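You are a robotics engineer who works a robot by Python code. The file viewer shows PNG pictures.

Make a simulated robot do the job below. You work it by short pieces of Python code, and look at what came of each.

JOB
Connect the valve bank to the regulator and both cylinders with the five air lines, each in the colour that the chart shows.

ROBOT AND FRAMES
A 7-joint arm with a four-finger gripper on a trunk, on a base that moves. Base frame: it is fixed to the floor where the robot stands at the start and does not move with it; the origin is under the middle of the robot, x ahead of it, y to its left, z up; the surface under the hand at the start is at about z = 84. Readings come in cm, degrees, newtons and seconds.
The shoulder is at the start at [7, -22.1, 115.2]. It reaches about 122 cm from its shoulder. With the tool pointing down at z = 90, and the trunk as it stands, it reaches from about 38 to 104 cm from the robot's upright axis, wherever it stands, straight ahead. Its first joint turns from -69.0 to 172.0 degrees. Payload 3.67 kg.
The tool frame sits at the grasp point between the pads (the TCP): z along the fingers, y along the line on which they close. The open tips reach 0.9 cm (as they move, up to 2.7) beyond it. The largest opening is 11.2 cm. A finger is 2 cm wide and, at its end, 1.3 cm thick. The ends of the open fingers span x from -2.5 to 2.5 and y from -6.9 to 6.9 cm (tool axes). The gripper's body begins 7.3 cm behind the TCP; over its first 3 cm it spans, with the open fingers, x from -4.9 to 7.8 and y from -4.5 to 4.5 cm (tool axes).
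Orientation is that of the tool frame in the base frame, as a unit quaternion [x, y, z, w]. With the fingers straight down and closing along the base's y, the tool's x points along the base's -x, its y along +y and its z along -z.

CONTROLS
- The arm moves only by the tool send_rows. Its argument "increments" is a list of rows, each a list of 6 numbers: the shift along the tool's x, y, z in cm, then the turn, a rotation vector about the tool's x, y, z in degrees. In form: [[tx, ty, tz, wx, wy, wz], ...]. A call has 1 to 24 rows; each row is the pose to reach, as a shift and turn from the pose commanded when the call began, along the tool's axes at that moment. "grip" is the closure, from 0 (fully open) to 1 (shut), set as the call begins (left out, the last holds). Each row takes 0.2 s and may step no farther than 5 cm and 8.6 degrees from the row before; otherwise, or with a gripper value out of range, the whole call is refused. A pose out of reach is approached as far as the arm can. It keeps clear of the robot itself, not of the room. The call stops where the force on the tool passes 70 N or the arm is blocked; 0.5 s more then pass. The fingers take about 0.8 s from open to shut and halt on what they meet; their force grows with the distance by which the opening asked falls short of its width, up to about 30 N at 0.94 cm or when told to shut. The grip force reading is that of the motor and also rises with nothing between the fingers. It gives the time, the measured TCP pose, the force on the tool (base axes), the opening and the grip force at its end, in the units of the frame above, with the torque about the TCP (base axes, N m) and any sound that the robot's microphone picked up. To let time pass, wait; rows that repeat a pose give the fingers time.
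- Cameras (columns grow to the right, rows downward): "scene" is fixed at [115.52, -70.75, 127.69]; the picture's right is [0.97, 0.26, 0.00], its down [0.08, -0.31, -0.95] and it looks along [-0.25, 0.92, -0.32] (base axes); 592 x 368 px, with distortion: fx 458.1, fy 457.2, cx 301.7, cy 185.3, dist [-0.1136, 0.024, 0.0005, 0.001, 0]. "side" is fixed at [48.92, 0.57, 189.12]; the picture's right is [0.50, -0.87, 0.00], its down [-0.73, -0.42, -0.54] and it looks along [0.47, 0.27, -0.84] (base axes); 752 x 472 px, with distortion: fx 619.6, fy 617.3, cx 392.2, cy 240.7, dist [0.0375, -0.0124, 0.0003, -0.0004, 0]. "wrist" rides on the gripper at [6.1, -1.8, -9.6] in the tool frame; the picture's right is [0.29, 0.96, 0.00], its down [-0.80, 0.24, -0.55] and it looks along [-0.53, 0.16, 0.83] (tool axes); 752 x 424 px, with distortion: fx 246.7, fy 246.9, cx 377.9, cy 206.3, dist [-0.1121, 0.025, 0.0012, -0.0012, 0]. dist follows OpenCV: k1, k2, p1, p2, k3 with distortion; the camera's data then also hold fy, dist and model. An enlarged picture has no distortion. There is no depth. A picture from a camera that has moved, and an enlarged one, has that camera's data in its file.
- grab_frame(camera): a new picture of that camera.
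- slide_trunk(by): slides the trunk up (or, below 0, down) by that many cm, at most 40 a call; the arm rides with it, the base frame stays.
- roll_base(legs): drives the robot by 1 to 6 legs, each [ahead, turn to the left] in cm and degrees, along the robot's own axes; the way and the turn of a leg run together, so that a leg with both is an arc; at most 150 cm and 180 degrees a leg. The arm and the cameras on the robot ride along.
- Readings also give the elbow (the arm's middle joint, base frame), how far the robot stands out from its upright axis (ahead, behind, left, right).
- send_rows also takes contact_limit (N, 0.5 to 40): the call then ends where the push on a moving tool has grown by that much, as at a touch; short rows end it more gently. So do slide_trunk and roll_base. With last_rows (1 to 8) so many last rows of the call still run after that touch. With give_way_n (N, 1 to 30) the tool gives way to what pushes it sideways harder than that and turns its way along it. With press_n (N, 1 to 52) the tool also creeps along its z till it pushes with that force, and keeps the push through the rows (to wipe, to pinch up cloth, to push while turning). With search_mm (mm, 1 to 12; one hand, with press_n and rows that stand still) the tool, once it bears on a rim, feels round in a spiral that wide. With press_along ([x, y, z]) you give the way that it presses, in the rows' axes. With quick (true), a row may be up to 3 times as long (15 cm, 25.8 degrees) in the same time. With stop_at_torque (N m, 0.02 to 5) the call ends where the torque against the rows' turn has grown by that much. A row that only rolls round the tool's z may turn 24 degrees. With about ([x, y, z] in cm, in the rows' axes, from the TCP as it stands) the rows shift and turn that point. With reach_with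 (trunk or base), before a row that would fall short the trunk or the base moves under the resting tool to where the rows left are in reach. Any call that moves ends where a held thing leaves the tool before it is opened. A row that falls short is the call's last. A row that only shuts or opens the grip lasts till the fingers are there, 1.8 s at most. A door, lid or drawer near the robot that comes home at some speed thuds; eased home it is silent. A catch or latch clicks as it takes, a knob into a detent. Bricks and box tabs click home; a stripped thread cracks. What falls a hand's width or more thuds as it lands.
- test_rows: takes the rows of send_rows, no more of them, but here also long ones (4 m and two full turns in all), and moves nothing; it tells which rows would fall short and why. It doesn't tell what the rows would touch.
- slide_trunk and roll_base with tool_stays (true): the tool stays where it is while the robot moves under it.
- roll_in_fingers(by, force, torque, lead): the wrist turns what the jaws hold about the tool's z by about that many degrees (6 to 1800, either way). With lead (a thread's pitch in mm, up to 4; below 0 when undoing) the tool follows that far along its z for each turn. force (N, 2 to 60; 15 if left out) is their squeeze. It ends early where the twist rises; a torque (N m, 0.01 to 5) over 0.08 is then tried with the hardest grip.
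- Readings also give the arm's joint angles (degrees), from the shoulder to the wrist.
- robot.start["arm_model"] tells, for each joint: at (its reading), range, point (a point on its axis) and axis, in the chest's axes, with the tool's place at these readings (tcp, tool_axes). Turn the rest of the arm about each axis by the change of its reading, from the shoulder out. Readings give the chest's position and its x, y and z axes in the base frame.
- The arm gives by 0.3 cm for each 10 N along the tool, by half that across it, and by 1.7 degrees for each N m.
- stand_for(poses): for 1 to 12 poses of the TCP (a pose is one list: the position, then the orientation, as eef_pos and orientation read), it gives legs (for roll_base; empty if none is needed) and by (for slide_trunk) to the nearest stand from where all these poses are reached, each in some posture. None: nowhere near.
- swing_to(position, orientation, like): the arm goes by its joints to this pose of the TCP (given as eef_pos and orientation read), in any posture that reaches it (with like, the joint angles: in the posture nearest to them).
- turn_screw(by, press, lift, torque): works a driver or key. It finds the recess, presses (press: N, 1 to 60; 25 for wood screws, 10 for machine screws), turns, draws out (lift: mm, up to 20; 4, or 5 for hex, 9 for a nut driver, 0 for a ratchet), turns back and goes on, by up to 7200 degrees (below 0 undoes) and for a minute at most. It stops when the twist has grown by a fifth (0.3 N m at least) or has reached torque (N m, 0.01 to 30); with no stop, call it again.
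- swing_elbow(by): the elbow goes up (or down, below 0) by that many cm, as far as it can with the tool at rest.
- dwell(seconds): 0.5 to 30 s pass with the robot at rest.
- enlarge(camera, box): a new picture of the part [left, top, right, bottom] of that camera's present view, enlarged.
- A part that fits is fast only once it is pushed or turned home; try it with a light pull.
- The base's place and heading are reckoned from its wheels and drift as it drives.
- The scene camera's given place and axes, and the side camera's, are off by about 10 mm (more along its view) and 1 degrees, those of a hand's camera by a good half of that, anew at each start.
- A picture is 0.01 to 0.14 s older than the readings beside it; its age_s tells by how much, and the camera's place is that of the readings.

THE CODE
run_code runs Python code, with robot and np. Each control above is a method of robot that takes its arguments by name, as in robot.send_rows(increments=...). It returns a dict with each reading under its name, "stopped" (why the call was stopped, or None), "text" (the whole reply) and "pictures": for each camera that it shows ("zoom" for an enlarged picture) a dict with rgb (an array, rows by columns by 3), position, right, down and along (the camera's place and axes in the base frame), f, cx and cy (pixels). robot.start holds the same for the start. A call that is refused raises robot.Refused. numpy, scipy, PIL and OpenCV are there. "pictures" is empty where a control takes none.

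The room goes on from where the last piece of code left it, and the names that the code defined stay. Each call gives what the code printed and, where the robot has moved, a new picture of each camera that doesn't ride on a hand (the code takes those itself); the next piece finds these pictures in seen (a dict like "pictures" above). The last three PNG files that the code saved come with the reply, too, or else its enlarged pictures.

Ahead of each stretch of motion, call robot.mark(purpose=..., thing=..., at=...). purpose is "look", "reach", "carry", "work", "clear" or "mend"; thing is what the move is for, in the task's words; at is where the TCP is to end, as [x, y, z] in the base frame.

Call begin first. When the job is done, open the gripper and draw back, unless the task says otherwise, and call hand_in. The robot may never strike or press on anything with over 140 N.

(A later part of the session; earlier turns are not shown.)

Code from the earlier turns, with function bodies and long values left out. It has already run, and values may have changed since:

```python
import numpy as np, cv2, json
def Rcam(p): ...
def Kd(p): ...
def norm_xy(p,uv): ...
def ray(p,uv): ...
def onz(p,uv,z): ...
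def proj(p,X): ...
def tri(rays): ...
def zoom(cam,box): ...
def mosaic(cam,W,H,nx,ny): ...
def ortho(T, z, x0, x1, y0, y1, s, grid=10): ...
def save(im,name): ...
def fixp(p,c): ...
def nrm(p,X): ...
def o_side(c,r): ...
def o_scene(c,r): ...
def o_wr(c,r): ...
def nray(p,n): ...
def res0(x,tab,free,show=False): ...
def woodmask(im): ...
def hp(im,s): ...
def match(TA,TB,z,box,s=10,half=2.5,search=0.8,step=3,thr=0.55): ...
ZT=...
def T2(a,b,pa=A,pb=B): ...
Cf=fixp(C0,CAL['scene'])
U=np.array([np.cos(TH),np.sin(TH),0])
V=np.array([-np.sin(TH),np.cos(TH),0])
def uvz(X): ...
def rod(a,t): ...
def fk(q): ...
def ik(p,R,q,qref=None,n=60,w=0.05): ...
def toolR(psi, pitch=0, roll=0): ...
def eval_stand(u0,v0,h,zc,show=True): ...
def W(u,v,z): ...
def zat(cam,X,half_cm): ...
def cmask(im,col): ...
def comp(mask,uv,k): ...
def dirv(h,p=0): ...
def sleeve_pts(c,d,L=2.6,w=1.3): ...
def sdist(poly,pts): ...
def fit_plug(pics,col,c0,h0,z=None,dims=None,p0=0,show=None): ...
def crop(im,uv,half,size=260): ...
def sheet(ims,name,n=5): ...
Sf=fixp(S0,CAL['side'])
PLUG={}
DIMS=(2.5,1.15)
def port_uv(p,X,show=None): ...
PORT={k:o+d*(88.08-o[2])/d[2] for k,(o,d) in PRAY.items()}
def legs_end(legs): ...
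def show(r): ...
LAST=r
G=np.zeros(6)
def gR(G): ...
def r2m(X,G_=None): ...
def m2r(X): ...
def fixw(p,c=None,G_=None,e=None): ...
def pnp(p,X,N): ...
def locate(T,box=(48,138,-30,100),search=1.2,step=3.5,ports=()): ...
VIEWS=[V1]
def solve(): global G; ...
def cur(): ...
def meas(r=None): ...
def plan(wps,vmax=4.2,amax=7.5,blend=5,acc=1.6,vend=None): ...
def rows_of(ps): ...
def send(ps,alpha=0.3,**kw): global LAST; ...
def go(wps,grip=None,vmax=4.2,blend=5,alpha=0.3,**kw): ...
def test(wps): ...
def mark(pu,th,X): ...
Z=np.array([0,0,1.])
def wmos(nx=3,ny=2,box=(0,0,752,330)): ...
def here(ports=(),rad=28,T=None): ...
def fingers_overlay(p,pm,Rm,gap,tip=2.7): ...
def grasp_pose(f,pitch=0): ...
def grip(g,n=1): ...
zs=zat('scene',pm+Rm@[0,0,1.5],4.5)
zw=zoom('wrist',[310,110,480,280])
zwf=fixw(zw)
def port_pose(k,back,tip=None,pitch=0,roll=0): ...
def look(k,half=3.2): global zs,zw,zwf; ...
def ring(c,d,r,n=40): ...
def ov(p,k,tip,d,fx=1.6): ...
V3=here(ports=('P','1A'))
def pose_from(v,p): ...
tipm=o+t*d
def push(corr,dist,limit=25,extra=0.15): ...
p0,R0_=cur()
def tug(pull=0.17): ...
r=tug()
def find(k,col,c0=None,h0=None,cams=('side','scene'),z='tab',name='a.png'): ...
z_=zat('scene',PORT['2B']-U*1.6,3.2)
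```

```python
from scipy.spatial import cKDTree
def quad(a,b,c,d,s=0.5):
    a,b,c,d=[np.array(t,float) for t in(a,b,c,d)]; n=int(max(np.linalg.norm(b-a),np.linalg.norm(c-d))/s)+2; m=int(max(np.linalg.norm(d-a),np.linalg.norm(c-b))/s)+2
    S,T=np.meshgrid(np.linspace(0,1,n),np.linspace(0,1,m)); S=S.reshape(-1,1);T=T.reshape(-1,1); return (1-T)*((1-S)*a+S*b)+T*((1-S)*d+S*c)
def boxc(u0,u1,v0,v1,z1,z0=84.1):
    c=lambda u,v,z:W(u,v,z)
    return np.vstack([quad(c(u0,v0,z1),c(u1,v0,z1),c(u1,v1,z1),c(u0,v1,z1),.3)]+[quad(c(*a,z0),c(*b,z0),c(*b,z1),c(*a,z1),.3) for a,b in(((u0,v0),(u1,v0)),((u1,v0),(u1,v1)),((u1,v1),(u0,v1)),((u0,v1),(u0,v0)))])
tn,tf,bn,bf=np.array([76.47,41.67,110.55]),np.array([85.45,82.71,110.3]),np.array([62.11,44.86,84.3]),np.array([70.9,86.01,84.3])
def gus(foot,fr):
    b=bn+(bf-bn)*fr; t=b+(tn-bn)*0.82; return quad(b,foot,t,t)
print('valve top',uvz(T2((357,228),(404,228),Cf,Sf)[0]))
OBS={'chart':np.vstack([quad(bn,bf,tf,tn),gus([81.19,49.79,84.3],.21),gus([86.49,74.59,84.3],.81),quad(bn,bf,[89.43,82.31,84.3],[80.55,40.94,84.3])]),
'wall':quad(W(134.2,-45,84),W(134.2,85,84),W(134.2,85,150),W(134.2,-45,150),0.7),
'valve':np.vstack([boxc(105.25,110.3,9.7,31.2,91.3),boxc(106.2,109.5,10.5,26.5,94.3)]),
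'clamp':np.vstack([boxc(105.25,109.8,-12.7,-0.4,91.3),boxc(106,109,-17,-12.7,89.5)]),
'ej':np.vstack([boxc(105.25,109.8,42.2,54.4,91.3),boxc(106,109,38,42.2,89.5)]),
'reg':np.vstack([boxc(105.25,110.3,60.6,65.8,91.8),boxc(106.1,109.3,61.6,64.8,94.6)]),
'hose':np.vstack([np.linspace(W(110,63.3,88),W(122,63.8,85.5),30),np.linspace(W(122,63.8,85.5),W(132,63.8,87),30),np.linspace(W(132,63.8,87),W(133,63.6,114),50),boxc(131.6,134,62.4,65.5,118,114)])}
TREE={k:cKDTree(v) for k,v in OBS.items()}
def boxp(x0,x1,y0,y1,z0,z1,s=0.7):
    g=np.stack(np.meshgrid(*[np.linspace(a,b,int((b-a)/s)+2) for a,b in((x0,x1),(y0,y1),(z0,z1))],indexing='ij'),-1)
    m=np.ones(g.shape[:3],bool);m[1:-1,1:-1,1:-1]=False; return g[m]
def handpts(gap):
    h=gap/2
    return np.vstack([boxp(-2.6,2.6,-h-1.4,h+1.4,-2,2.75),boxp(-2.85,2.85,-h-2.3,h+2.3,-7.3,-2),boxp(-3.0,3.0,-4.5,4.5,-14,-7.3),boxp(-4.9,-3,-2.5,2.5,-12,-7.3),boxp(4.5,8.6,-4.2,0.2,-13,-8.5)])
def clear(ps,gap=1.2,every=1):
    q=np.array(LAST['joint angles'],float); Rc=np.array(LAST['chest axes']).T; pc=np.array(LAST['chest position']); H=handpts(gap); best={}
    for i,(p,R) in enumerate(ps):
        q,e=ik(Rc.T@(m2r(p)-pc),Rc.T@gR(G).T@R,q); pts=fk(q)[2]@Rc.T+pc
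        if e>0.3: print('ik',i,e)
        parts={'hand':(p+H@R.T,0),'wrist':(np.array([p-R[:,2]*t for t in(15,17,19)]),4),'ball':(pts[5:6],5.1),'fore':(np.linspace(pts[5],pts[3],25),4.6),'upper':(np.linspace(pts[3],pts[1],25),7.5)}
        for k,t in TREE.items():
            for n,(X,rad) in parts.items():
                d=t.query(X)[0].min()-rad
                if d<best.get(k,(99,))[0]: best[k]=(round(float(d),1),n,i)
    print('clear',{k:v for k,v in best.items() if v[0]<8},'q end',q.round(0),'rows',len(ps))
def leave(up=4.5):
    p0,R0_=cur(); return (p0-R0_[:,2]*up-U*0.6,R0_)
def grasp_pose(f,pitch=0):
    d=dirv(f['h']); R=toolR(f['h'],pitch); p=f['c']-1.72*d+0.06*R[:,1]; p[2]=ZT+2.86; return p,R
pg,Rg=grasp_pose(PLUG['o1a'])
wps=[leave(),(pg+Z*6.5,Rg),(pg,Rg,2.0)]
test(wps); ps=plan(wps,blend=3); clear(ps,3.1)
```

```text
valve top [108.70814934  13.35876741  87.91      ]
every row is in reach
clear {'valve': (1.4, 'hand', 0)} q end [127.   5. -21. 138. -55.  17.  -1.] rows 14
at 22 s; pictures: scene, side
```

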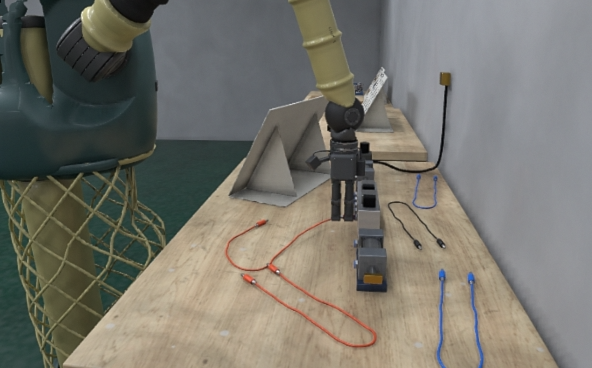

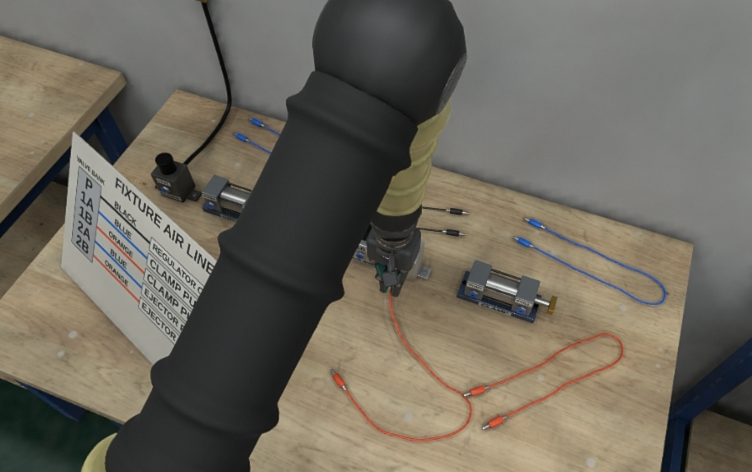

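```python
mark('clear','orange air line at valve bank 2B',leave()[0])
r=grip(0.72)
f=find('o1a','orange',name='c.png')
pg,Rg=grasp_pose(f)
mark('reach','orange air line, second end',pg)
r=go([leave(),(pg+Z*6.5,Rg),(pg,Rg,2.0)],blend=3)
def pregrasp(k,col):
    global zw,zwf,Vl
    zw=zoom('wrist',[310,110,480,280]); Vl=here(); zwl=pose_from(Vl,zw); sh=[]
    pm,Rm=meas(); c=PLUG[k]['c']
    # plug in the tool frame, by the wrist camera's own place
    q=fixw(zw); Xc=Rcam(zwl)@(c-zwl['position']); X=q['position']+Rcam(q).T@Xc
    print('plug in tool (camera)',(Rm.T@(X-pm)).round(2),'(map)',(Rm.T@(c-pm)).round(2))
    im=zw['rgb'].copy(); cv2.polylines(im,[cv2.convexHull(proj(zwl,sleeve_pts(c,dirv(PLUG[k]['h']),2.5,1.2)).astype(np.float32)).round().astype(np.int32)],True,(0,255,0),1); save(im,'b.png')
pregrasp('o1a','orange'); VIEWS.append(Vl); solve()
save(zat('scene',PORT['2B']-U*1.6,3.2)['rgb'],'a.png')
```

```text
err [-0.01  0.1   0.15] [-0.17 -0.04  0.  ]
   ['mean force: [0.55, -0.69, -0.65]', "joints allow a turn about the tool's z of: [230.0, -230.0]"]
t 22.9 pos [98.26, 28.2, 90.24] uvz [101.46  12.48  90.24] F [-0.6, -0.5, 0.7] gap 3.18 gf 0.0 q [133.6, 25.6, -9.9, 113.0, -32.2, -18.8, 25.7] stopped None
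o1a [81.73 14.82 84.72] 67.0 0.0 0.017
 err [ 0.12 -0.05  0.04] [-0.2  -0.04 -0.18]
   ["joints allow a turn about the tool's z of: [320.0, -200.0]"]
t 26.1 pos [77.9, 25.65, 86.86] uvz [80.95 13.15 86.86] F [0.4, 0.3, 0.0] gap 3.18 gf 0.1 q [126.7, 4.1, -21.5, 137.9, -56.3, 17.5, 1.2] stopped None
locate n 78 74 e [-0.11  0.02 -0.05 -0.08  0.01 -0.06] rms 0.019
plug in tool (camera) [-1.7   0.2   2.33] (map) [-1.71  0.08  2.3 ]
handeye [-0.32  0.04 -0.17  0.46 -0.11 -0.35] [0.08 0.18 0.27 0.08 0.1  0.1 ]
G [-0.02  0.12  0.17  0.05 -0.01 -0.2 ] [0.08 0.08 0.32 0.05 0.06 0.12]
[[ 0.01 -0.01  0.02  0.09  0.01 -0.05]
 [-0.11 -0.06  0.01  0.03  0.02  0.03]
 [ 0.06  0.06  0.01 -0.02 -0.07  0.07]
 [ 0.08 -0.   -0.01 -0.03  0.   -0.06]
 [-0.05  0.01 -0.03 -0.02  0.03 -0.04]]
at 26 s; pictures: scene, side, c.png, b.png, a.png
```

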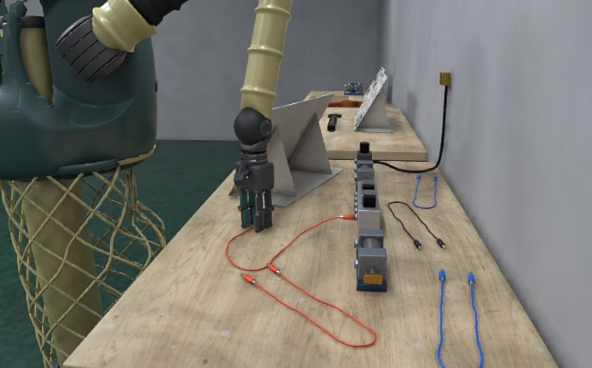

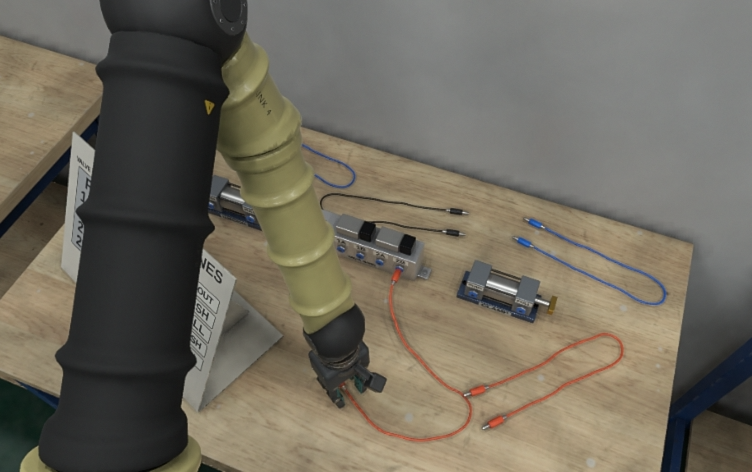

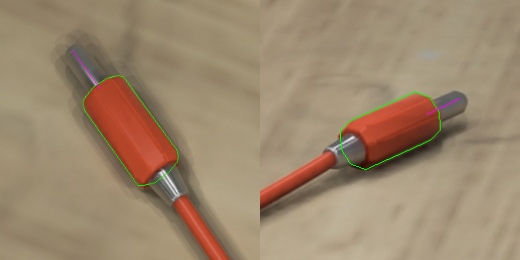

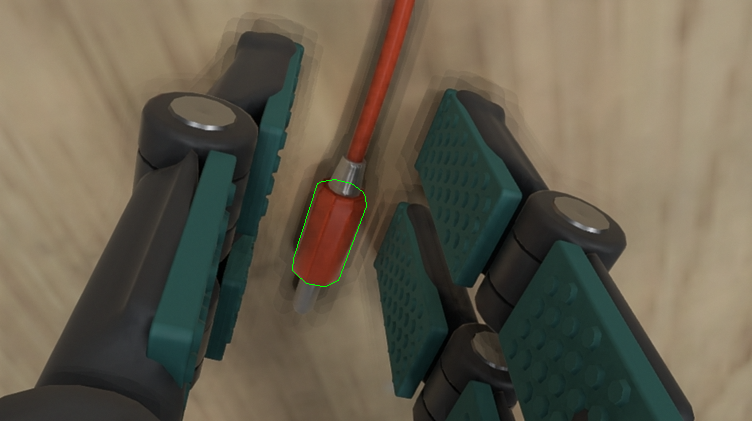

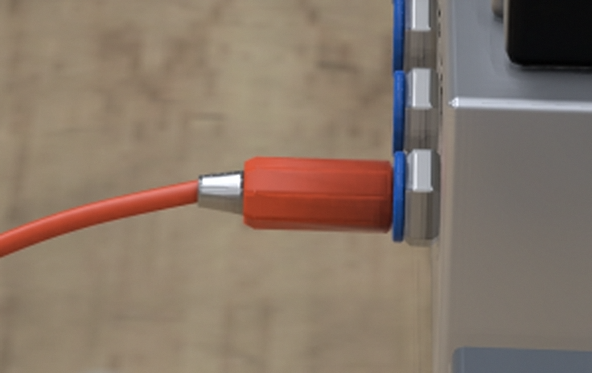

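```python
r=grip(1.0)
TIP=np.array([-4.25,-0.06,2.18])
pp,Rp=port_pose('ejPull',1.1)
p0,R0_=cur()
wps=[(p0+Z*5+U*1.5,R0_),(W(96,24,95),toolR(25)),(pp-U*1.8+Z*0.8-V*1.0,Rp),(pp,Rp,1.5)]
test(wps); ps=plan(wps,vmax=3.6,blend=[3,8,2]); clear(ps)
```

```text
err [0.08 0.05 0.05] [-0.07 -0.12 -0.12]
   ['mean force: [0.02, 0.21, 0.26]', "joints allow a turn about the tool's z of: [320.0, -200.0]"]
t 26.9 pos [77.88, 25.73, 86.88] uvz [80.95 13.23 86.88] F [0.9, -0.2, -0.3] gap 1.21 gf 29.3 q [126.7, 4.0, -21.4, 137.9, -56.2, 17.5, 1.2] stopped None
every row is in reach
clear {'chart': (4.4, 'hand', 12), 'valve': (5.8, 'hand', 10), 'ej': (3.4, 'hand', 15)} q end [127.   3.  10. 107. -25. -22.  48.] rows 16
at 27 s; pictures: scene, side
```

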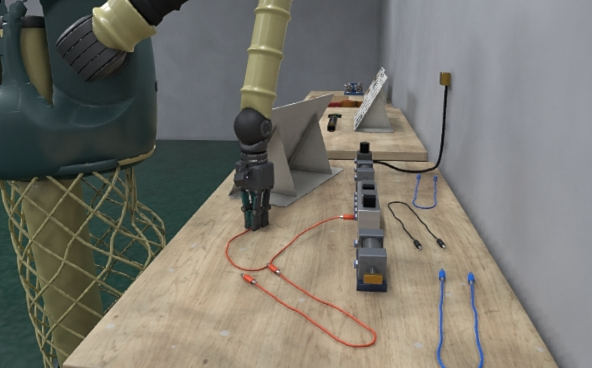

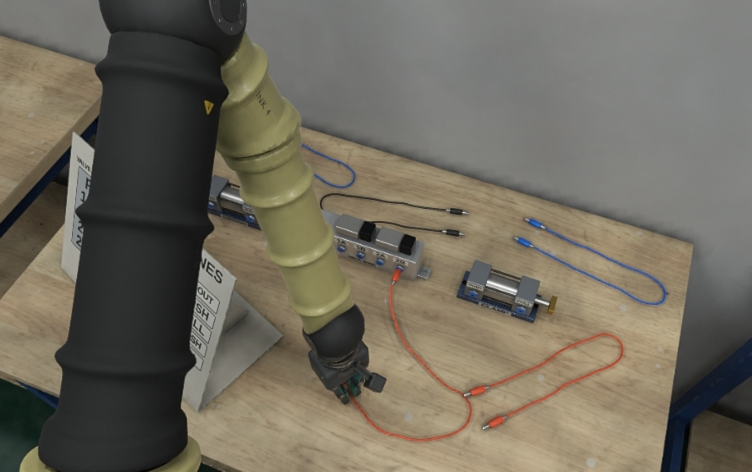

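```python
c3=pose_from(V3,V3['p']); R_ct=Rcam(c3)@toolR(9.0); tip3=tipm+0.17*V-0.07*Z; t_ct=Rcam(c3)@(tip3-c3['position'])-R_ct@np.array([-4.23,0,2.16])
def vtool(v):
    c=pose_from(v,v['p']); return c['position']+Rcam(c).T@t_ct, Rcam(c).T@R_ct
def align(k,tipxz=(-4.25,2.18),new=True,px=None,ports=(),pitch=0):
    global Vl,zs,zw,tipm,corr,dist
    if new:
        Vl=here(ports=ports); zs=zat('scene',PORT[k]-U*1.6,3.2); zw=zoom('wrist',[345,185,425,265])
    pv,Rv=vtool(Vl)
    if px is None: tipm=pv+Rv@np.array([tipxz[0],0,tipxz[1]])
    else:
        o,d=ray(zs,((px[0]+.5)/1.6-.5,(px[1]+.5)/1.6-.5)); tipm=o+d*((pv-o)@Rv[:,1])/(d@Rv[:,1])
    dd=Rv@np.array([-np.cos(np.radians(pitch)),0,-np.sin(np.radians(pitch))])
    e=PORT[k]-tipm; dist=e@U; corr=e-dist*U
    print('tip in hand',(Rv.T@(tipm-pv)).round(2),'port-tip uvz',uvz(e).round(2),'dir uvz',uvz(dd).round(3),'vtool-meas',uvz(pv-meas()[0]).round(2))
    save(ov(zs,k,tipm,dd),'a.png'); save(ov(pose_from(Vl,zw),k,tipm,dd)[200:,200:800],'b.png')
mark('carry','orange air line to EJECTOR PULL',port_pose('ejPull',-1.3)[0])
r=send(ps)
align('ejPull',ports=('ejPush','P','1A'))
```

```text
err [-0.01  0.09  0.03] [0.38 0.13 0.31]
   ["joints allow a turn about the tool's z of: [150.0, -250.0]"]
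t 30.6 pos [90.99, 58.76, 90.1] uvz [99.06 43.8  90.1 ] F [-0.3, -0.2, 0.1] gap 1.21 gf 29.4 q [126.8, 1.7, 8.7, 106.9, -21.4, -21.6, 44.1] stopped None
locate n 44 43 e [-0.03  0.22 -0.02 -0.56 -0.13 -0.16] rms 0.025
tip in hand [-4.25  0.    2.18] port-tip uvz [1.08 0.08 0.05] dir uvz [ 1.     0.003 -0.013] vtool-meas [ 0.06 -0.27 -0.02]
at 31 s; pictures: scene, side, a.png, b.png
```

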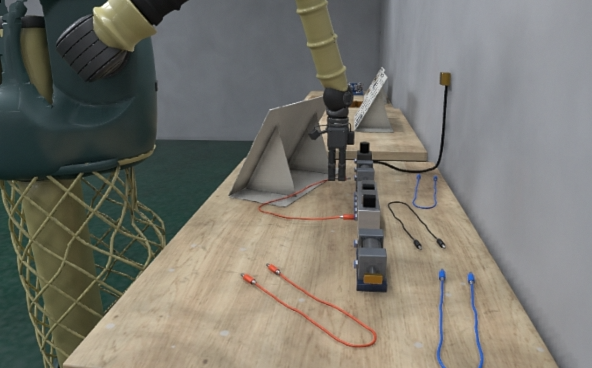

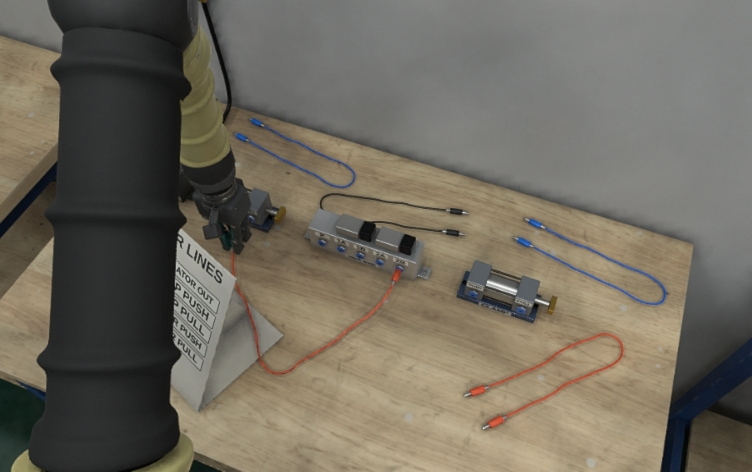

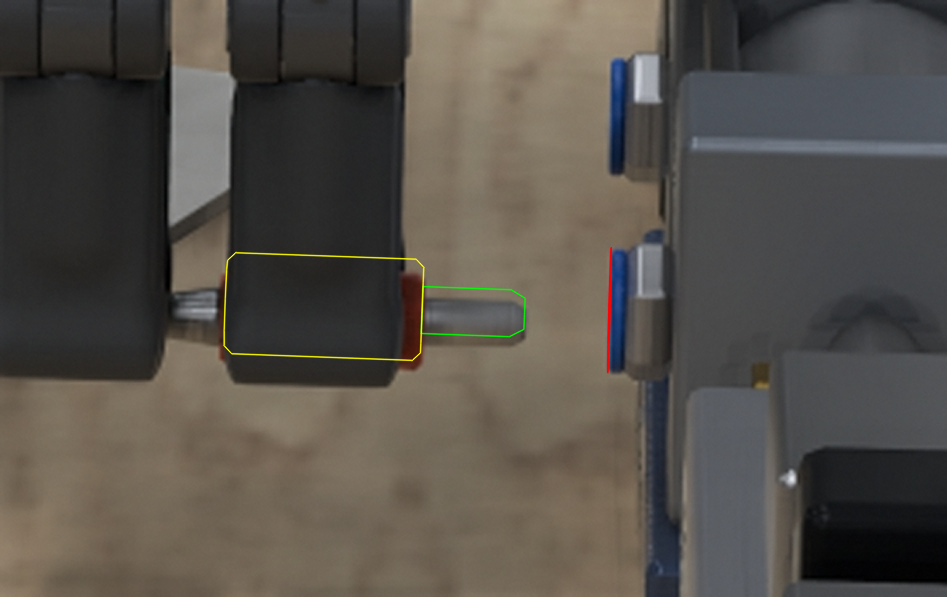

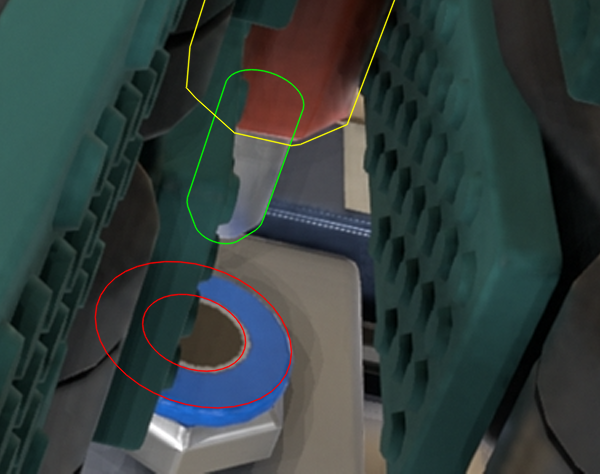

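```python
align('ejPull',new=False,px=(525,322)); VIEWS.append(Vl)
def seat(k,thing):
    mark('work',thing,cur()[0]+corr+U*(dist+1.3))
    r=push(corr,dist,limit=28,extra=0.72)
    save(cv2.resize(zat('scene',PORT[k]-U*1.6,3.2)['rgb'],None,fx=1.3,fy=1.3),'a.png')
    if 'snap' in r['text'] and not r['stopped']: tug(0.27)
    save(cv2.resize(zat('scene',PORT[k]-U*1.6,3.2)['rgb'],None,fx=1.3,fy=1.3),'b.png')
seat('ejPull','orange air line into EJECTOR PULL')
```

```text
tip in hand [-4.27  0.    2.29] port-tip uvz [1.05 0.08 0.16] dir uvz [ 1.     0.003 -0.013] vtool-meas [ 0.06 -0.27 -0.02]
 err [-0.68 -0.04  0.08] [-0.03  0.87  0.22]
   ["joints allow a turn about the tool's z of: [160.0, -250.0]", 'heard: snap']
t 32.6 pos [93.36, 59.13, 90.32] uvz [101.46  43.8   90.32] F [-17.2, -1.2, -1.8] gap 1.21 gf 29.9 q [125.6, 3.3, 9.2, 103.1, -21.2, -25.3, 42.2] stopped None
 err [ 0.15 -0.04 -0.02] [-0.06 -0.16 -0.24]
   ["joints allow a turn about the tool's z of: [150.0, -250.0]"]
t 33.4 pos [93.24, 59.1, 90.22] uvz [101.34  43.79  90.22] F [7.2, 2.2, -2.3] gap 1.21 gf 29.9 q [126.0, 2.4, 8.8, 103.8, -21.7, -23.9, 43.7] stopped None
pull N 7.5
at 33 s; pictures: scene, side, a.png, b.png
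```

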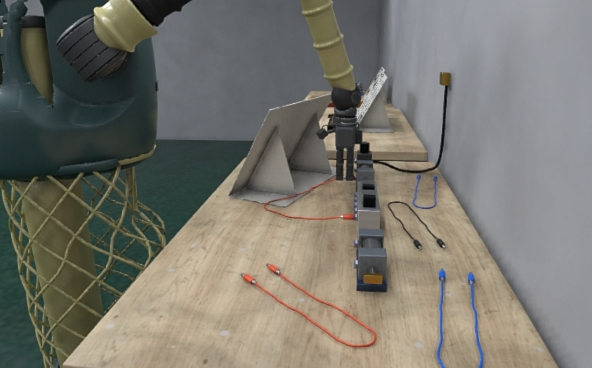

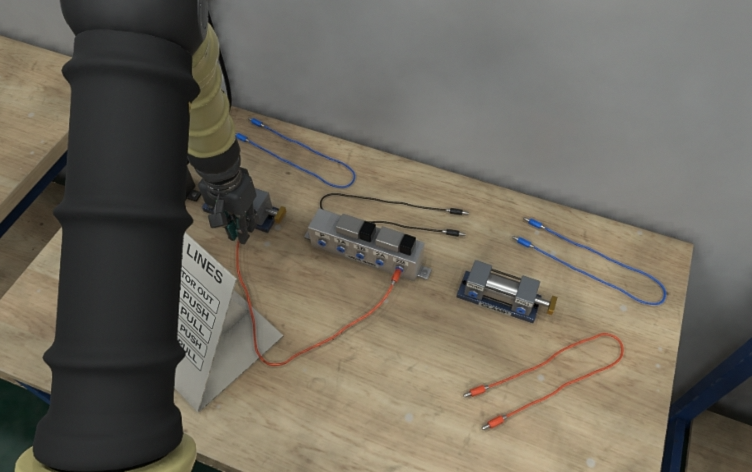

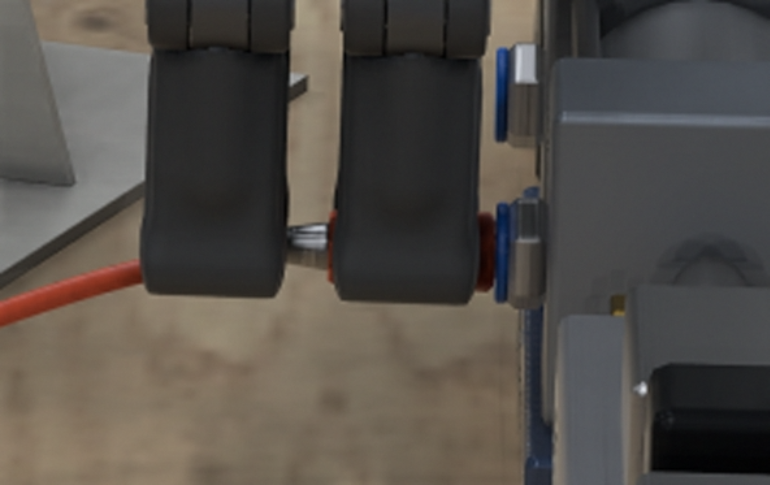

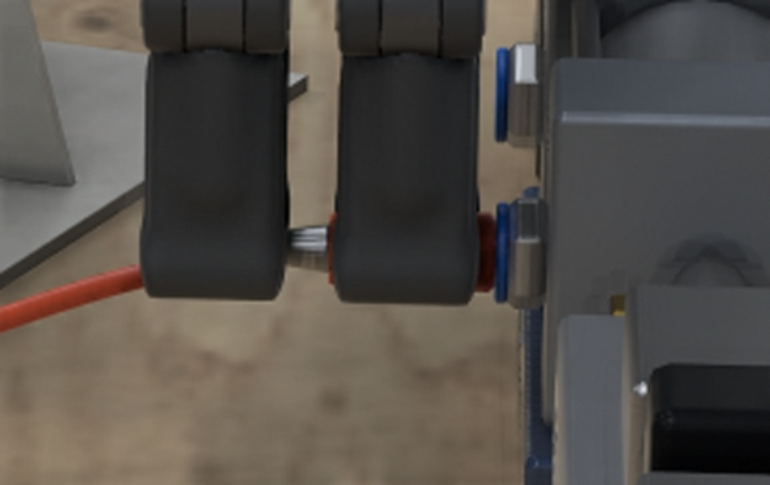

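```python
solve()
f=find('o2b','orange',name='b.png'); f=find('o2a','orange',name='a.png')
pg,Rg=grasp_pose(f)
wps=[leave(),(W(96,24,97),toolR(50)),(pg+Z*7.5,Rg),(pg,Rg,2.0)]
test(wps); ps=plan(wps,blend=[3,10,4]); clear(ps,3.1)
```

```text
handeye [-0.31  0.04 -0.16  0.42 -0.12 -0.33] [0.07 0.18 0.27 0.08 0.09 0.1 ]
G [-0.    0.11  0.18  0.07 -0.01 -0.22] [0.07 0.07 0.32 0.05 0.06 0.11]
[[ 0.01 -0.01  0.02  0.12  0.03 -0.04]
 [-0.1  -0.07  0.02  0.04  0.02  0.04]
 [ 0.06  0.06  0.02 -0.01 -0.08  0.07]
 [ 0.08 -0.02 -0.01 -0.02  0.01 -0.05]
 [-0.06  0.   -0.03 -0.01  0.02 -0.04]
 [-0.    0.03 -0.02 -0.08 -0.01 -0.01]]
o2b [ 84.7  -12.51  84.72] 146.7 0.0 0.014
o2a [88.72 -8.15 84.72] 141.3 0.0 0.011
every row is in reach
clear {'chart': (5.2, 'hand', 1), 'valve': (4.1, 'hand', 4), 'clamp': (7.7, 'hand', 23), 'ej': (1.5, 'hand', 0)} q end [163.  61. -33. 119. -83. -33. -91.] rows 24
at 33 s; pictures: scene, side, b.png, a.png
```

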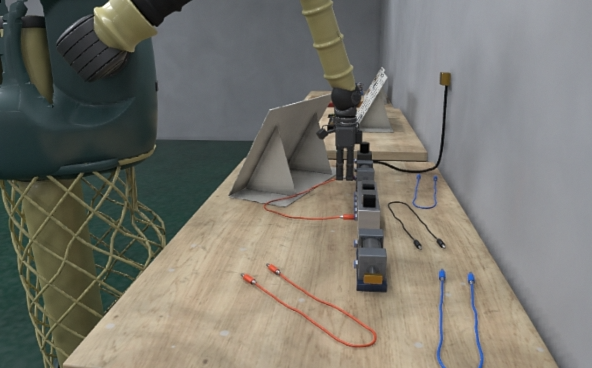

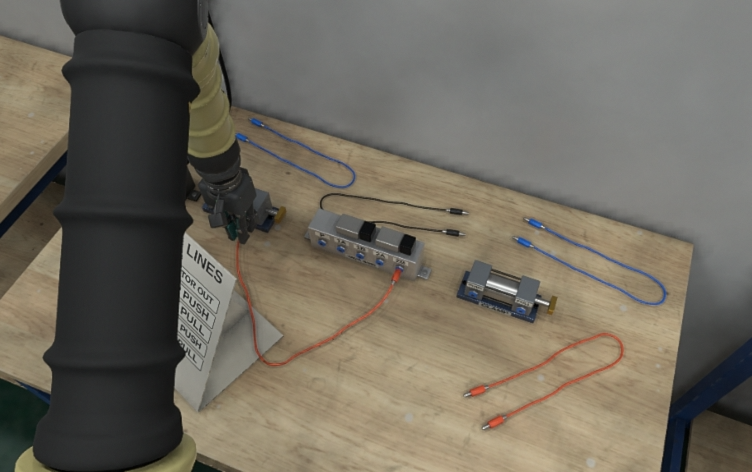

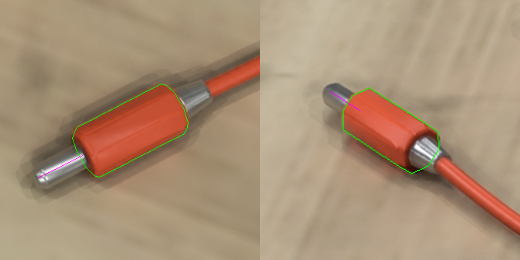

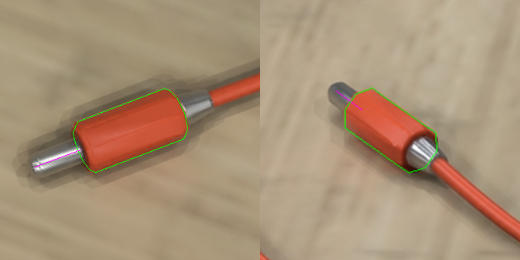

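```python
mark('clear','orange air line at EJECTOR PULL',leave()[0])
r=grip(0.72)
mark('reach','second orange air line',pg)
r=go(wps,blend=[3,10,4])
pregrasp('o2a','orange'); VIEWS.append(Vl); solve()
```

```text
err [ 0.18 -0.08 -0.05] [ 0.04  0.07 -0.12]
   ['mean force: [-0.17, 0.06, 0.33]', "joints allow a turn about the tool's z of: [150.0, -250.0]"]
t 34.9 pos [93.28, 59.07, 90.19] uvz [101.37  43.75  90.19] F [0.5, 0.3, -0.2] gap 3.07 gf 0.1 q [125.8, 2.7, 8.9, 103.6, -21.7, -24.1, 43.4] stopped None
 err [-0.22  0.03  0.15] [-0.08 -0.08 -0.08]
   ["joints allow a turn about the tool's z of: [360.0, -80.0]"]
t 40.8 pos [90.11, 4.55, 86.99] uvz [89.71 -9.6  86.99] F [-0.6, -0.3, 0.2] gap 3.07 gf 0.1 q [148.2, 46.5, -31.8, 119.8, -63.9, -16.1, -101.8] stopped None
locate n 94 94 e [-0.15  0.06 -0.05  0.11 -0.13 -0.11] rms 0.01
plug in tool (camera) [-1.48 -0.1   2.5 ] (map) [-1.56 -0.2   2.41]
handeye [-0.37  0.02 -0.19  0.45 -0.15 -0.35] [0.05 0.18 0.27 0.07 0.08 0.1 ]
G [-0.03  0.16  0.18  0.03 -0.01 -0.22] [0.05 0.04 0.31 0.04 0.05 0.11]
[[ 0.01 -0.02  0.04  0.1   0.03 -0.04]
 [-0.11 -0.07  0.01  0.03  0.03  0.05]
 [ 0.08  0.03  0.02 -0.02 -0.06  0.09]
 [ 0.08 -0.01  0.01 -0.02  0.01 -0.05]
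 [-0.03 -0.02 -0.03 -0.02  0.03 -0.02]
 [-0.    0.05 -0.01 -0.08 -0.01 -0.  ]
 [-0.04  0.04 -0.04  0.06 -0.05 -0.06]]
at 41 s; pictures: scene, side, b.png
```

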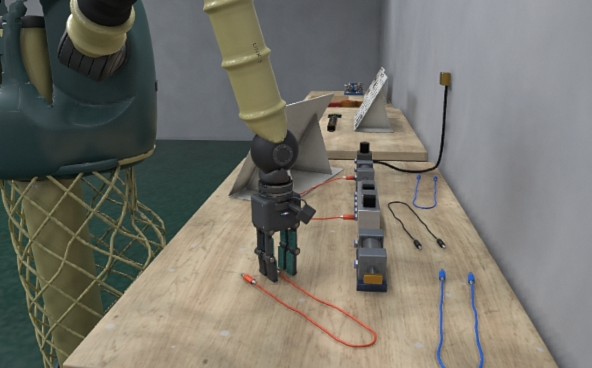

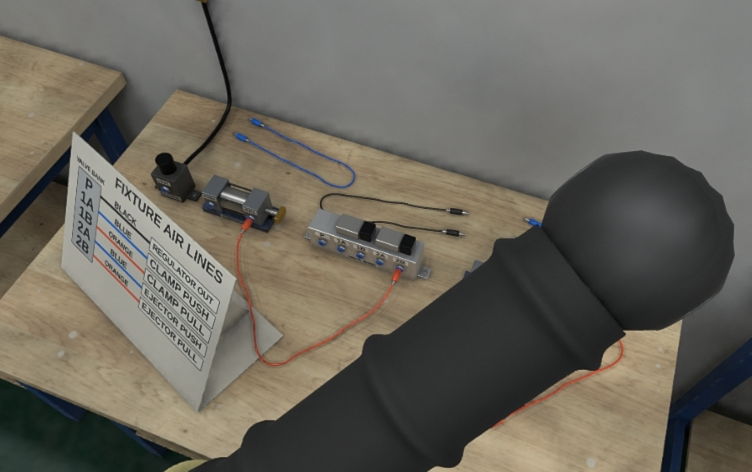

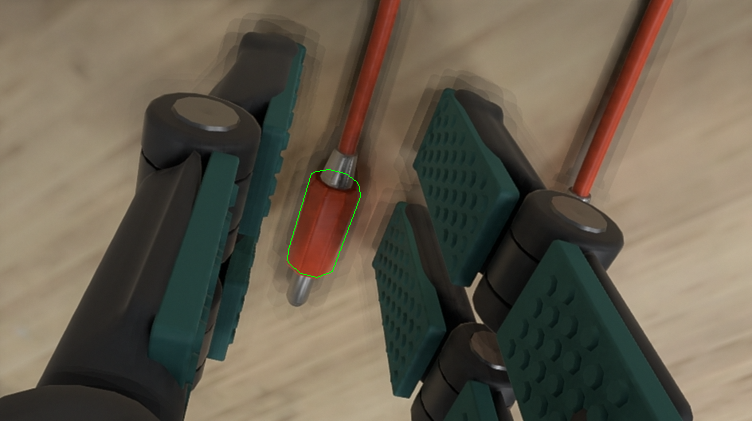

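```python
p0,R0_=cur()
r=send([(p0+R0_@np.array([0.25,-0.1,0.17]),R0_)],alpha=0.0)
r=grip(1.0)
TIP=np.array([-4.27,-0.08,2.25])
pp,Rp=port_pose('clPull',1.1)
p0,R0_=cur()
wps=[(p0+Z*4.5,toolR(130)),(pp-U*3+Z*1.2+V*1.0,toolR(15)),(pp,Rp,1.5)]
test(wps); ps=plan(wps,vmax=3.6,blend=[3,2]); clear(ps)
mark('carry','second orange air line to CLAMP PULL',port_pose('clPull',-1.3)[0])
r=send(ps)
align('clPull',tipxz=(-4.27,2.25),ports=('clPush','2A'))
```

```text
err [-0.08  0.1   0.23] [-0.06 -0.06 -0.06]
   ["joints allow a turn about the tool's z of: [360.0, -80.0]"]
t 41.5 pos [90.43, 4.56, 86.94] uvz [90.03 -9.64 86.94] F [0.2, 0.1, -0.4] gap 3.07 gf 0.0 q [148.1, 46.9, -31.5, 119.3, -63.7, -16.5, -102.0] stopped None
 err [-0.13  0.08  0.22] [ 0.05 -0.09 -0.06]
   ['mean force: [-0.34, -0.13, -0.02]', "joints allow a turn about the tool's z of: [360.0, -80.0]"]
t 42.3 pos [90.38, 4.53, 86.93] uvz [89.98 -9.66 86.93] F [0.0, -1.4, 0.1] gap 1.17 gf 29.9 q [148.2, 47.0, -31.6, 119.3, -63.7, -16.5, -102.1] stopped None
every row is in reach
clear {'clamp': (3.5, 'hand', 20)} q end [138.  34. -32. 108.  -1. -20. -24.] rows 21
 err [0.   0.08 0.04] [ 0.04 -0.13 -0.05]
   ["joints allow a turn about the tool's z of: [250.0, -200.0]"]
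t 47.0 pos [99.68, 4.62, 90.21] uvz [ 99.18 -11.03  90.21] F [-1.3, 0.0, 1.0] gap 1.24 gf 29.9 q [138.2, 34.3, -31.8, 108.5, -0.6, -19.3, -24.2] stopped None
locate n 104 104 e [0.11 0.01 0.07 0.01 0.08 0.03] rms 0.014
tip in hand [-4.27 -0.    2.25] port-tip uvz [ 1.17 -0.07 -0.07] dir uvz [ 1.    -0.004  0.005] vtool-meas [-0.08 -0.08  0.01]
at 47 s; pictures: scene, side, a.png, b.png
```

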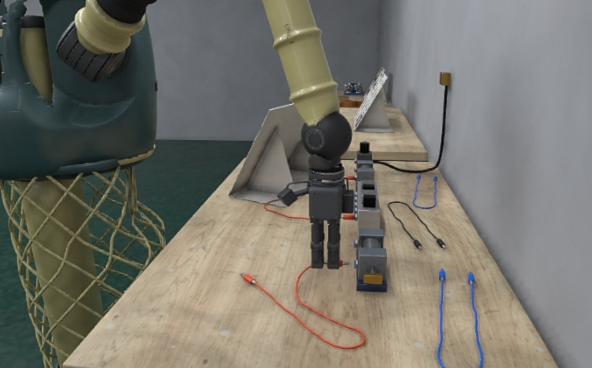

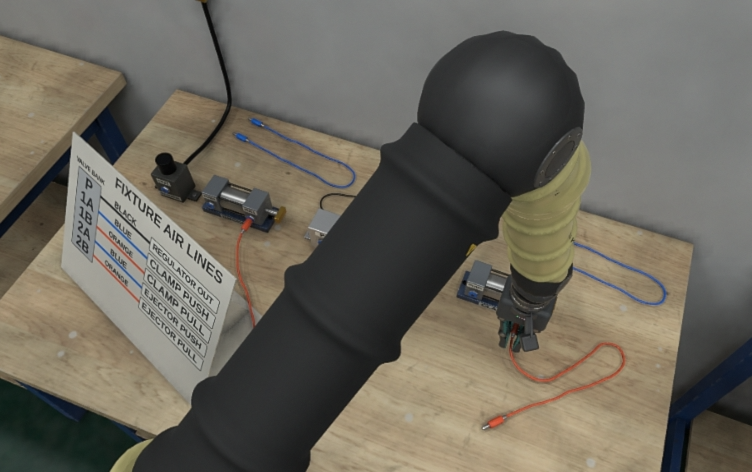

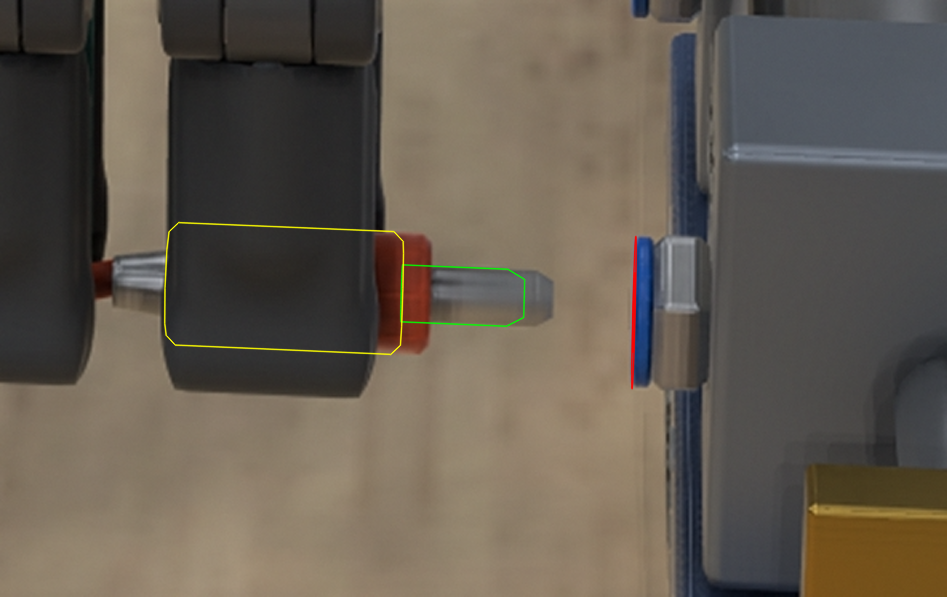

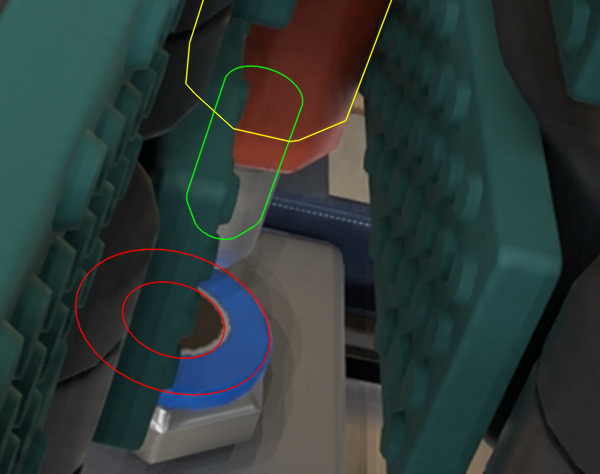

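```python
align('clPull',new=False,px=(554,298)); VIEWS.append(Vl)
seat('clPull','second orange air line into CLAMP PULL')
f=find('o2b','orange',name='c.png')
```

```text
tip in hand [-4.6   0.    2.23] port-tip uvz [ 0.84 -0.07 -0.09] dir uvz [ 1.    -0.004  0.005] vtool-meas [-0.08 -0.08  0.01]
 err [-0.69 -0.03 -0.01] [0.08 0.72 0.08]
   ["joints allow a turn about the tool's z of: [250.0, -200.0]", 'heard: snap']
t 48.8 pos [101.85, 4.81, 90.08] uvz [101.35 -11.18  90.08] F [-18.3, -1.8, 2.3] gap 1.19 gf 29.9 q [136.3, 34.2, -30.4, 104.8, -0.4, -22.6, -23.6] stopped None
 err [ 0.24 -0.01 -0.06] [ 0.04 -0.2  -0.15]
   ["joints allow a turn about the tool's z of: [250.0, -200.0]"]
t 49.5 pos [101.82, 4.82, 90.03] uvz [101.32 -11.17  90.03] F [5.3, 0.0, -1.4] gap 1.19 gf 30.1 q [136.8, 34.2, -30.7, 105.6, -0.4, -21.3, -23.7] stopped None
pull N 5.2
o2b [ 84.7  -12.52  84.72] 146.5 0.0 0.014
at 50 s; pictures: scene, side, a.png, b.png, c.png
```

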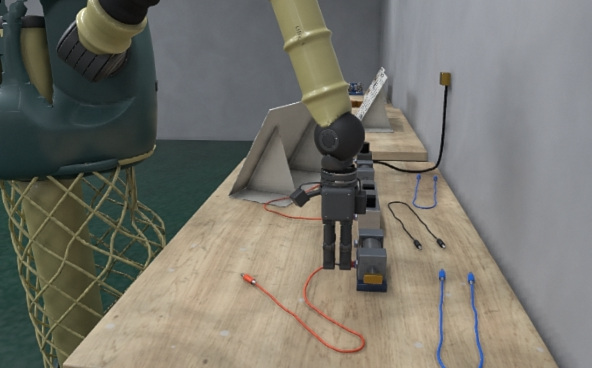

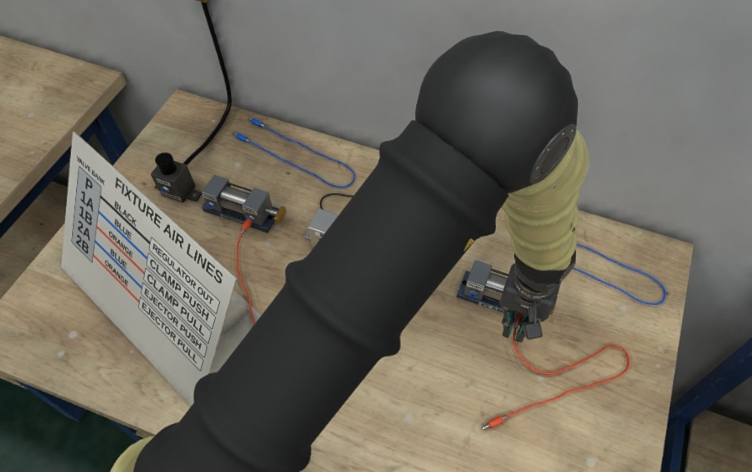

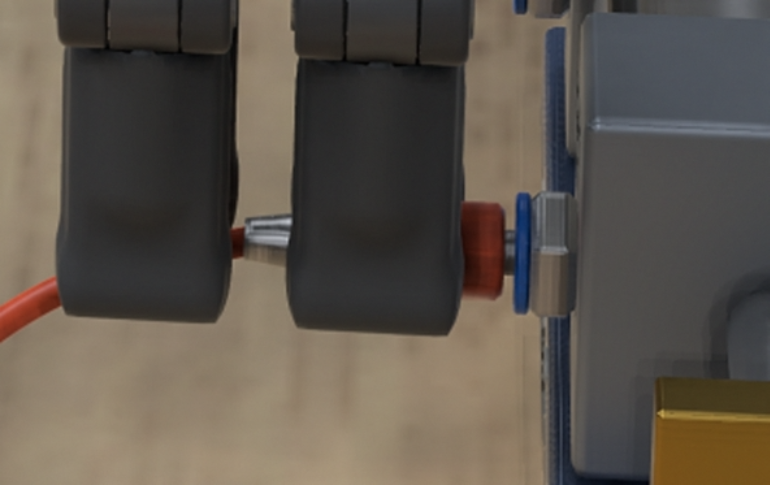

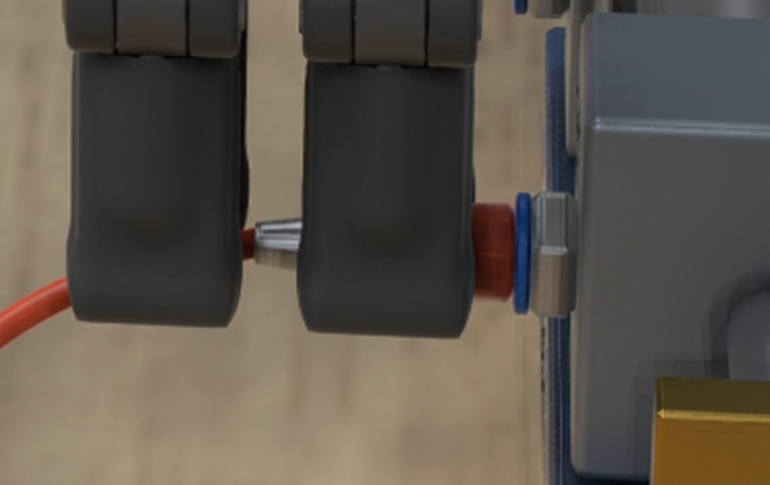

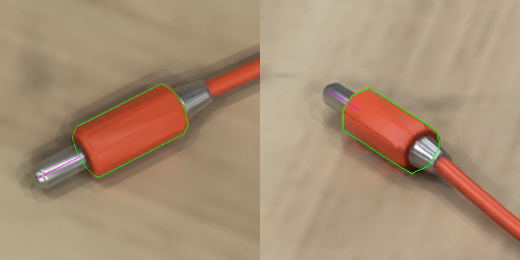

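```python
def seat(k,thing):
    mark('work',thing,cur()[0]+corr+U*(dist+1.3))
    r=push(corr,dist,limit=30,extra=0.85)
    if 'snap' in r['text'] and not r['stopped']: tug(0.24)
    save(cv2.resize(zat('scene',PORT[k]-U*1.6,3.2)['rgb'],None,fx=1.3,fy=1.3),'b.png')
solve()
mark('clear','second orange air line at CLAMP PULL',leave()[0])
r=grip(0.72)
def grasp_pose(f,pitch=0):
    d=dirv(f['h']); R=toolR(f['h'],pitch); p=f['c']-1.8*d+0.04*R[:,1]; p[2]=ZT+2.82; return p,R
pg,Rg=grasp_pose(PLUG['o2b'])
wps=[leave(),(pg+Z*7,toolR(140)),(pg,Rg,2.0)]
test(wps); ps=plan(wps,blend=[3,4]); clear(ps,3.1)
mark('reach','second orange air line, second end',pg)
r=send(ps)
pregrasp('o2b','orange')
```

```text
handeye [-0.35  0.02 -0.19  0.45 -0.12 -0.36] [0.04 0.18 0.26 0.07 0.07 0.08]
G [-0.02  0.18  0.17  0.03 -0.   -0.21] [0.05 0.04 0.31 0.04 0.05 0.08]
[[ 0.01 -0.02  0.04  0.1   0.02 -0.04]
 [-0.13 -0.08  0.    0.03  0.03  0.04]
 [ 0.08  0.03  0.01 -0.03 -0.07  0.08]
 [ 0.06 -0.01  0.   -0.02  0.01 -0.05]
 [-0.04 -0.02 -0.04 -0.03  0.03 -0.02]
 [-0.02  0.05 -0.02 -0.07 -0.01 -0.  ]
 [-0.04  0.05 -0.04  0.06 -0.06 -0.07]
 [ 0.07  0.    0.05  0.01  0.04  0.02]]
 err [ 0.2  -0.05  0.11] [ 0.14 -0.08 -0.26]
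   ['mean force: [0.79, -0.06, -0.17]', "joints allow a turn about the tool's z of: [250.0, -200.0]"]
t 51.0 pos [101.78, 4.78, 90.2] uvz [101.27 -11.2   90.2 ] F [-0.3, 0.6, -0.9] gap 3.07 gf 0.0 q [136.8, 34.3, -30.7, 105.5, -0.4, -21.4, -23.7] stopped None
every row is in reach
clear {'clamp': (1.8, 'hand', 0)} q end [ 155.   50.  -40.  121.  -69.  -17. -109.] rows 24
 err [-0.03  0.05 -0.09] [ 0.13  0.33 -0.11]
   ["joints allow a turn about the tool's z of: [360.0, -70.0]"]
t 56.2 pos [87.21, -0.32, 86.7] uvz [ 86.09 -13.96  86.7 ] F [0.3, 0.1, 0.0] gap 3.07 gf 0.0 q [152.1, 47.9, -39.8, 120.7, -60.2, -13.7, -115.6] stopped None
locate n 79 79 e [-0.1   0.1  -0.14  0.02 -0.03 -0.02] rms 0.011
plug in tool (camera) [-1.7   0.06  2.31] (map) [-1.73 -0.02  2.14]
at 56 s; pictures: scene, side, b.png
```

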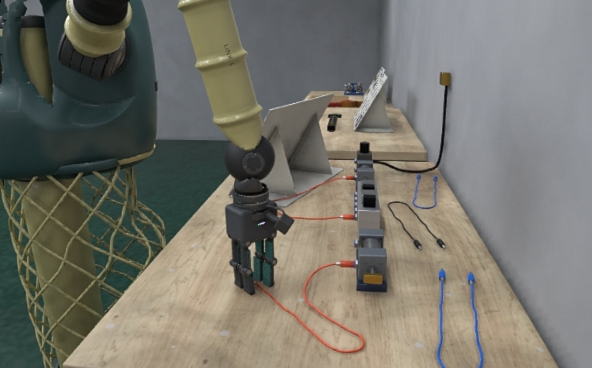

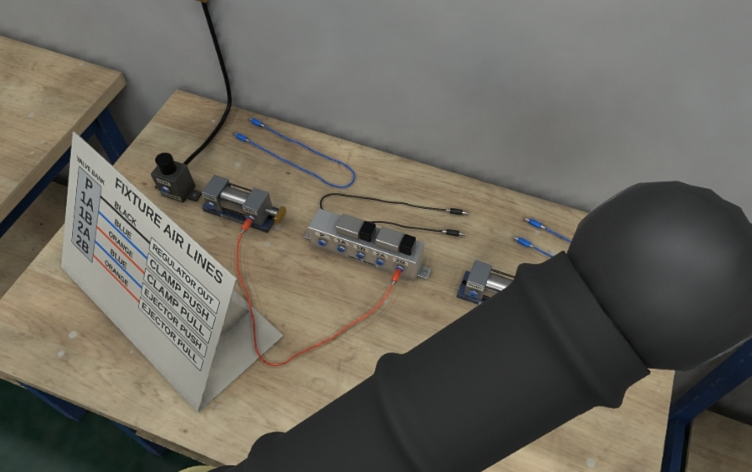

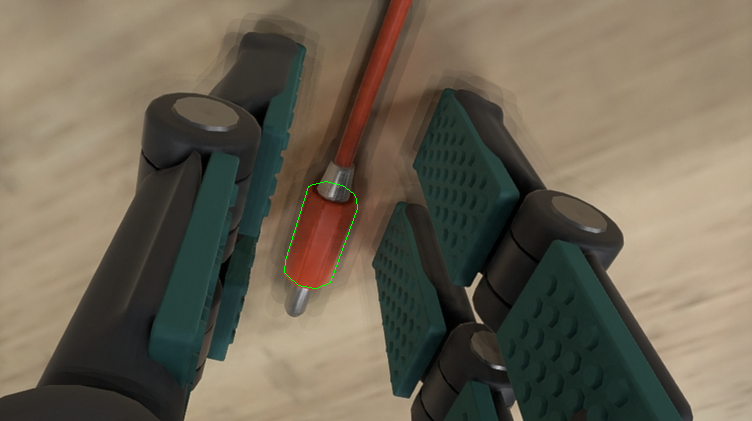

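```python
VIEWS.append(Vl)
r=grip(1.0)
TIP=np.array([-4.33,-0.06,2.22])
pp,Rp=port_pose('1B',1.1)
p0,R0_=cur()
wps=[(p0+Z*5+V*2-U*1.5,toolR(138)),(W(85,12,94),toolR(75)),(pp-U*4+Z*1.2,toolR(15)),(pp,Rp,1.5)]
test(wps); ps=plan(wps,vmax=3.8,blend=[3,9,3]); clear(ps)
mark('carry','second orange air line to valve bank 1B',port_pose('1B',-1.3)[0])
r=send(ps)
align('1B',tipxz=(-4.33,2.22),ports=('P','1A'))
```

```text
err [ 0.   -0.01 -0.1 ] [ 0.21 -0.17 -0.19]
   ['mean force: [0.07, 0.19, -0.3]', "joints allow a turn about the tool's z of: [360.0, -70.0]"]
t 56.7 pos [87.24, -0.36, 86.66] uvz [ 86.11 -14.    86.66] F [-0.6, -0.2, 0.4] gap 1.22 gf 29.9 q [152.0, 47.8, -40.0, 120.8, -60.4, -12.9, -115.4] stopped None
every row is in reach
clear {'valve': (3.5, 'hand', 22)} q end [130.   7. -14. 116.  24. -15. -17.] rows 23
 err [-0.04  0.15  0.18] [-0.18 -0.25 -0.15]
   ["joints allow a turn about the tool's z of: [230.0, -240.0]"]
t 61.7 pos [94.57, 35.63, 90.31] uvz [98.98 20.4  90.31] F [0.1, 0.3, 0.2] gap 1.22 gf 30.1 q [130.3, 6.4, -13.7, 116.5, 24.4, -14.8, -16.8] stopped None
locate n 90 89 e [ 0.01  0.13  0.08 -0.03  0.04  0.09] rms 0.016
tip in hand [-4.33 -0.    2.22] port-tip uvz [ 1.18 -0.   -0.11] dir uvz [ 1.    -0.002  0.003] vtool-meas [-0.04 -0.2  -0.09]
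at 62 s; pictures: scene, side, a.png, b.png
```

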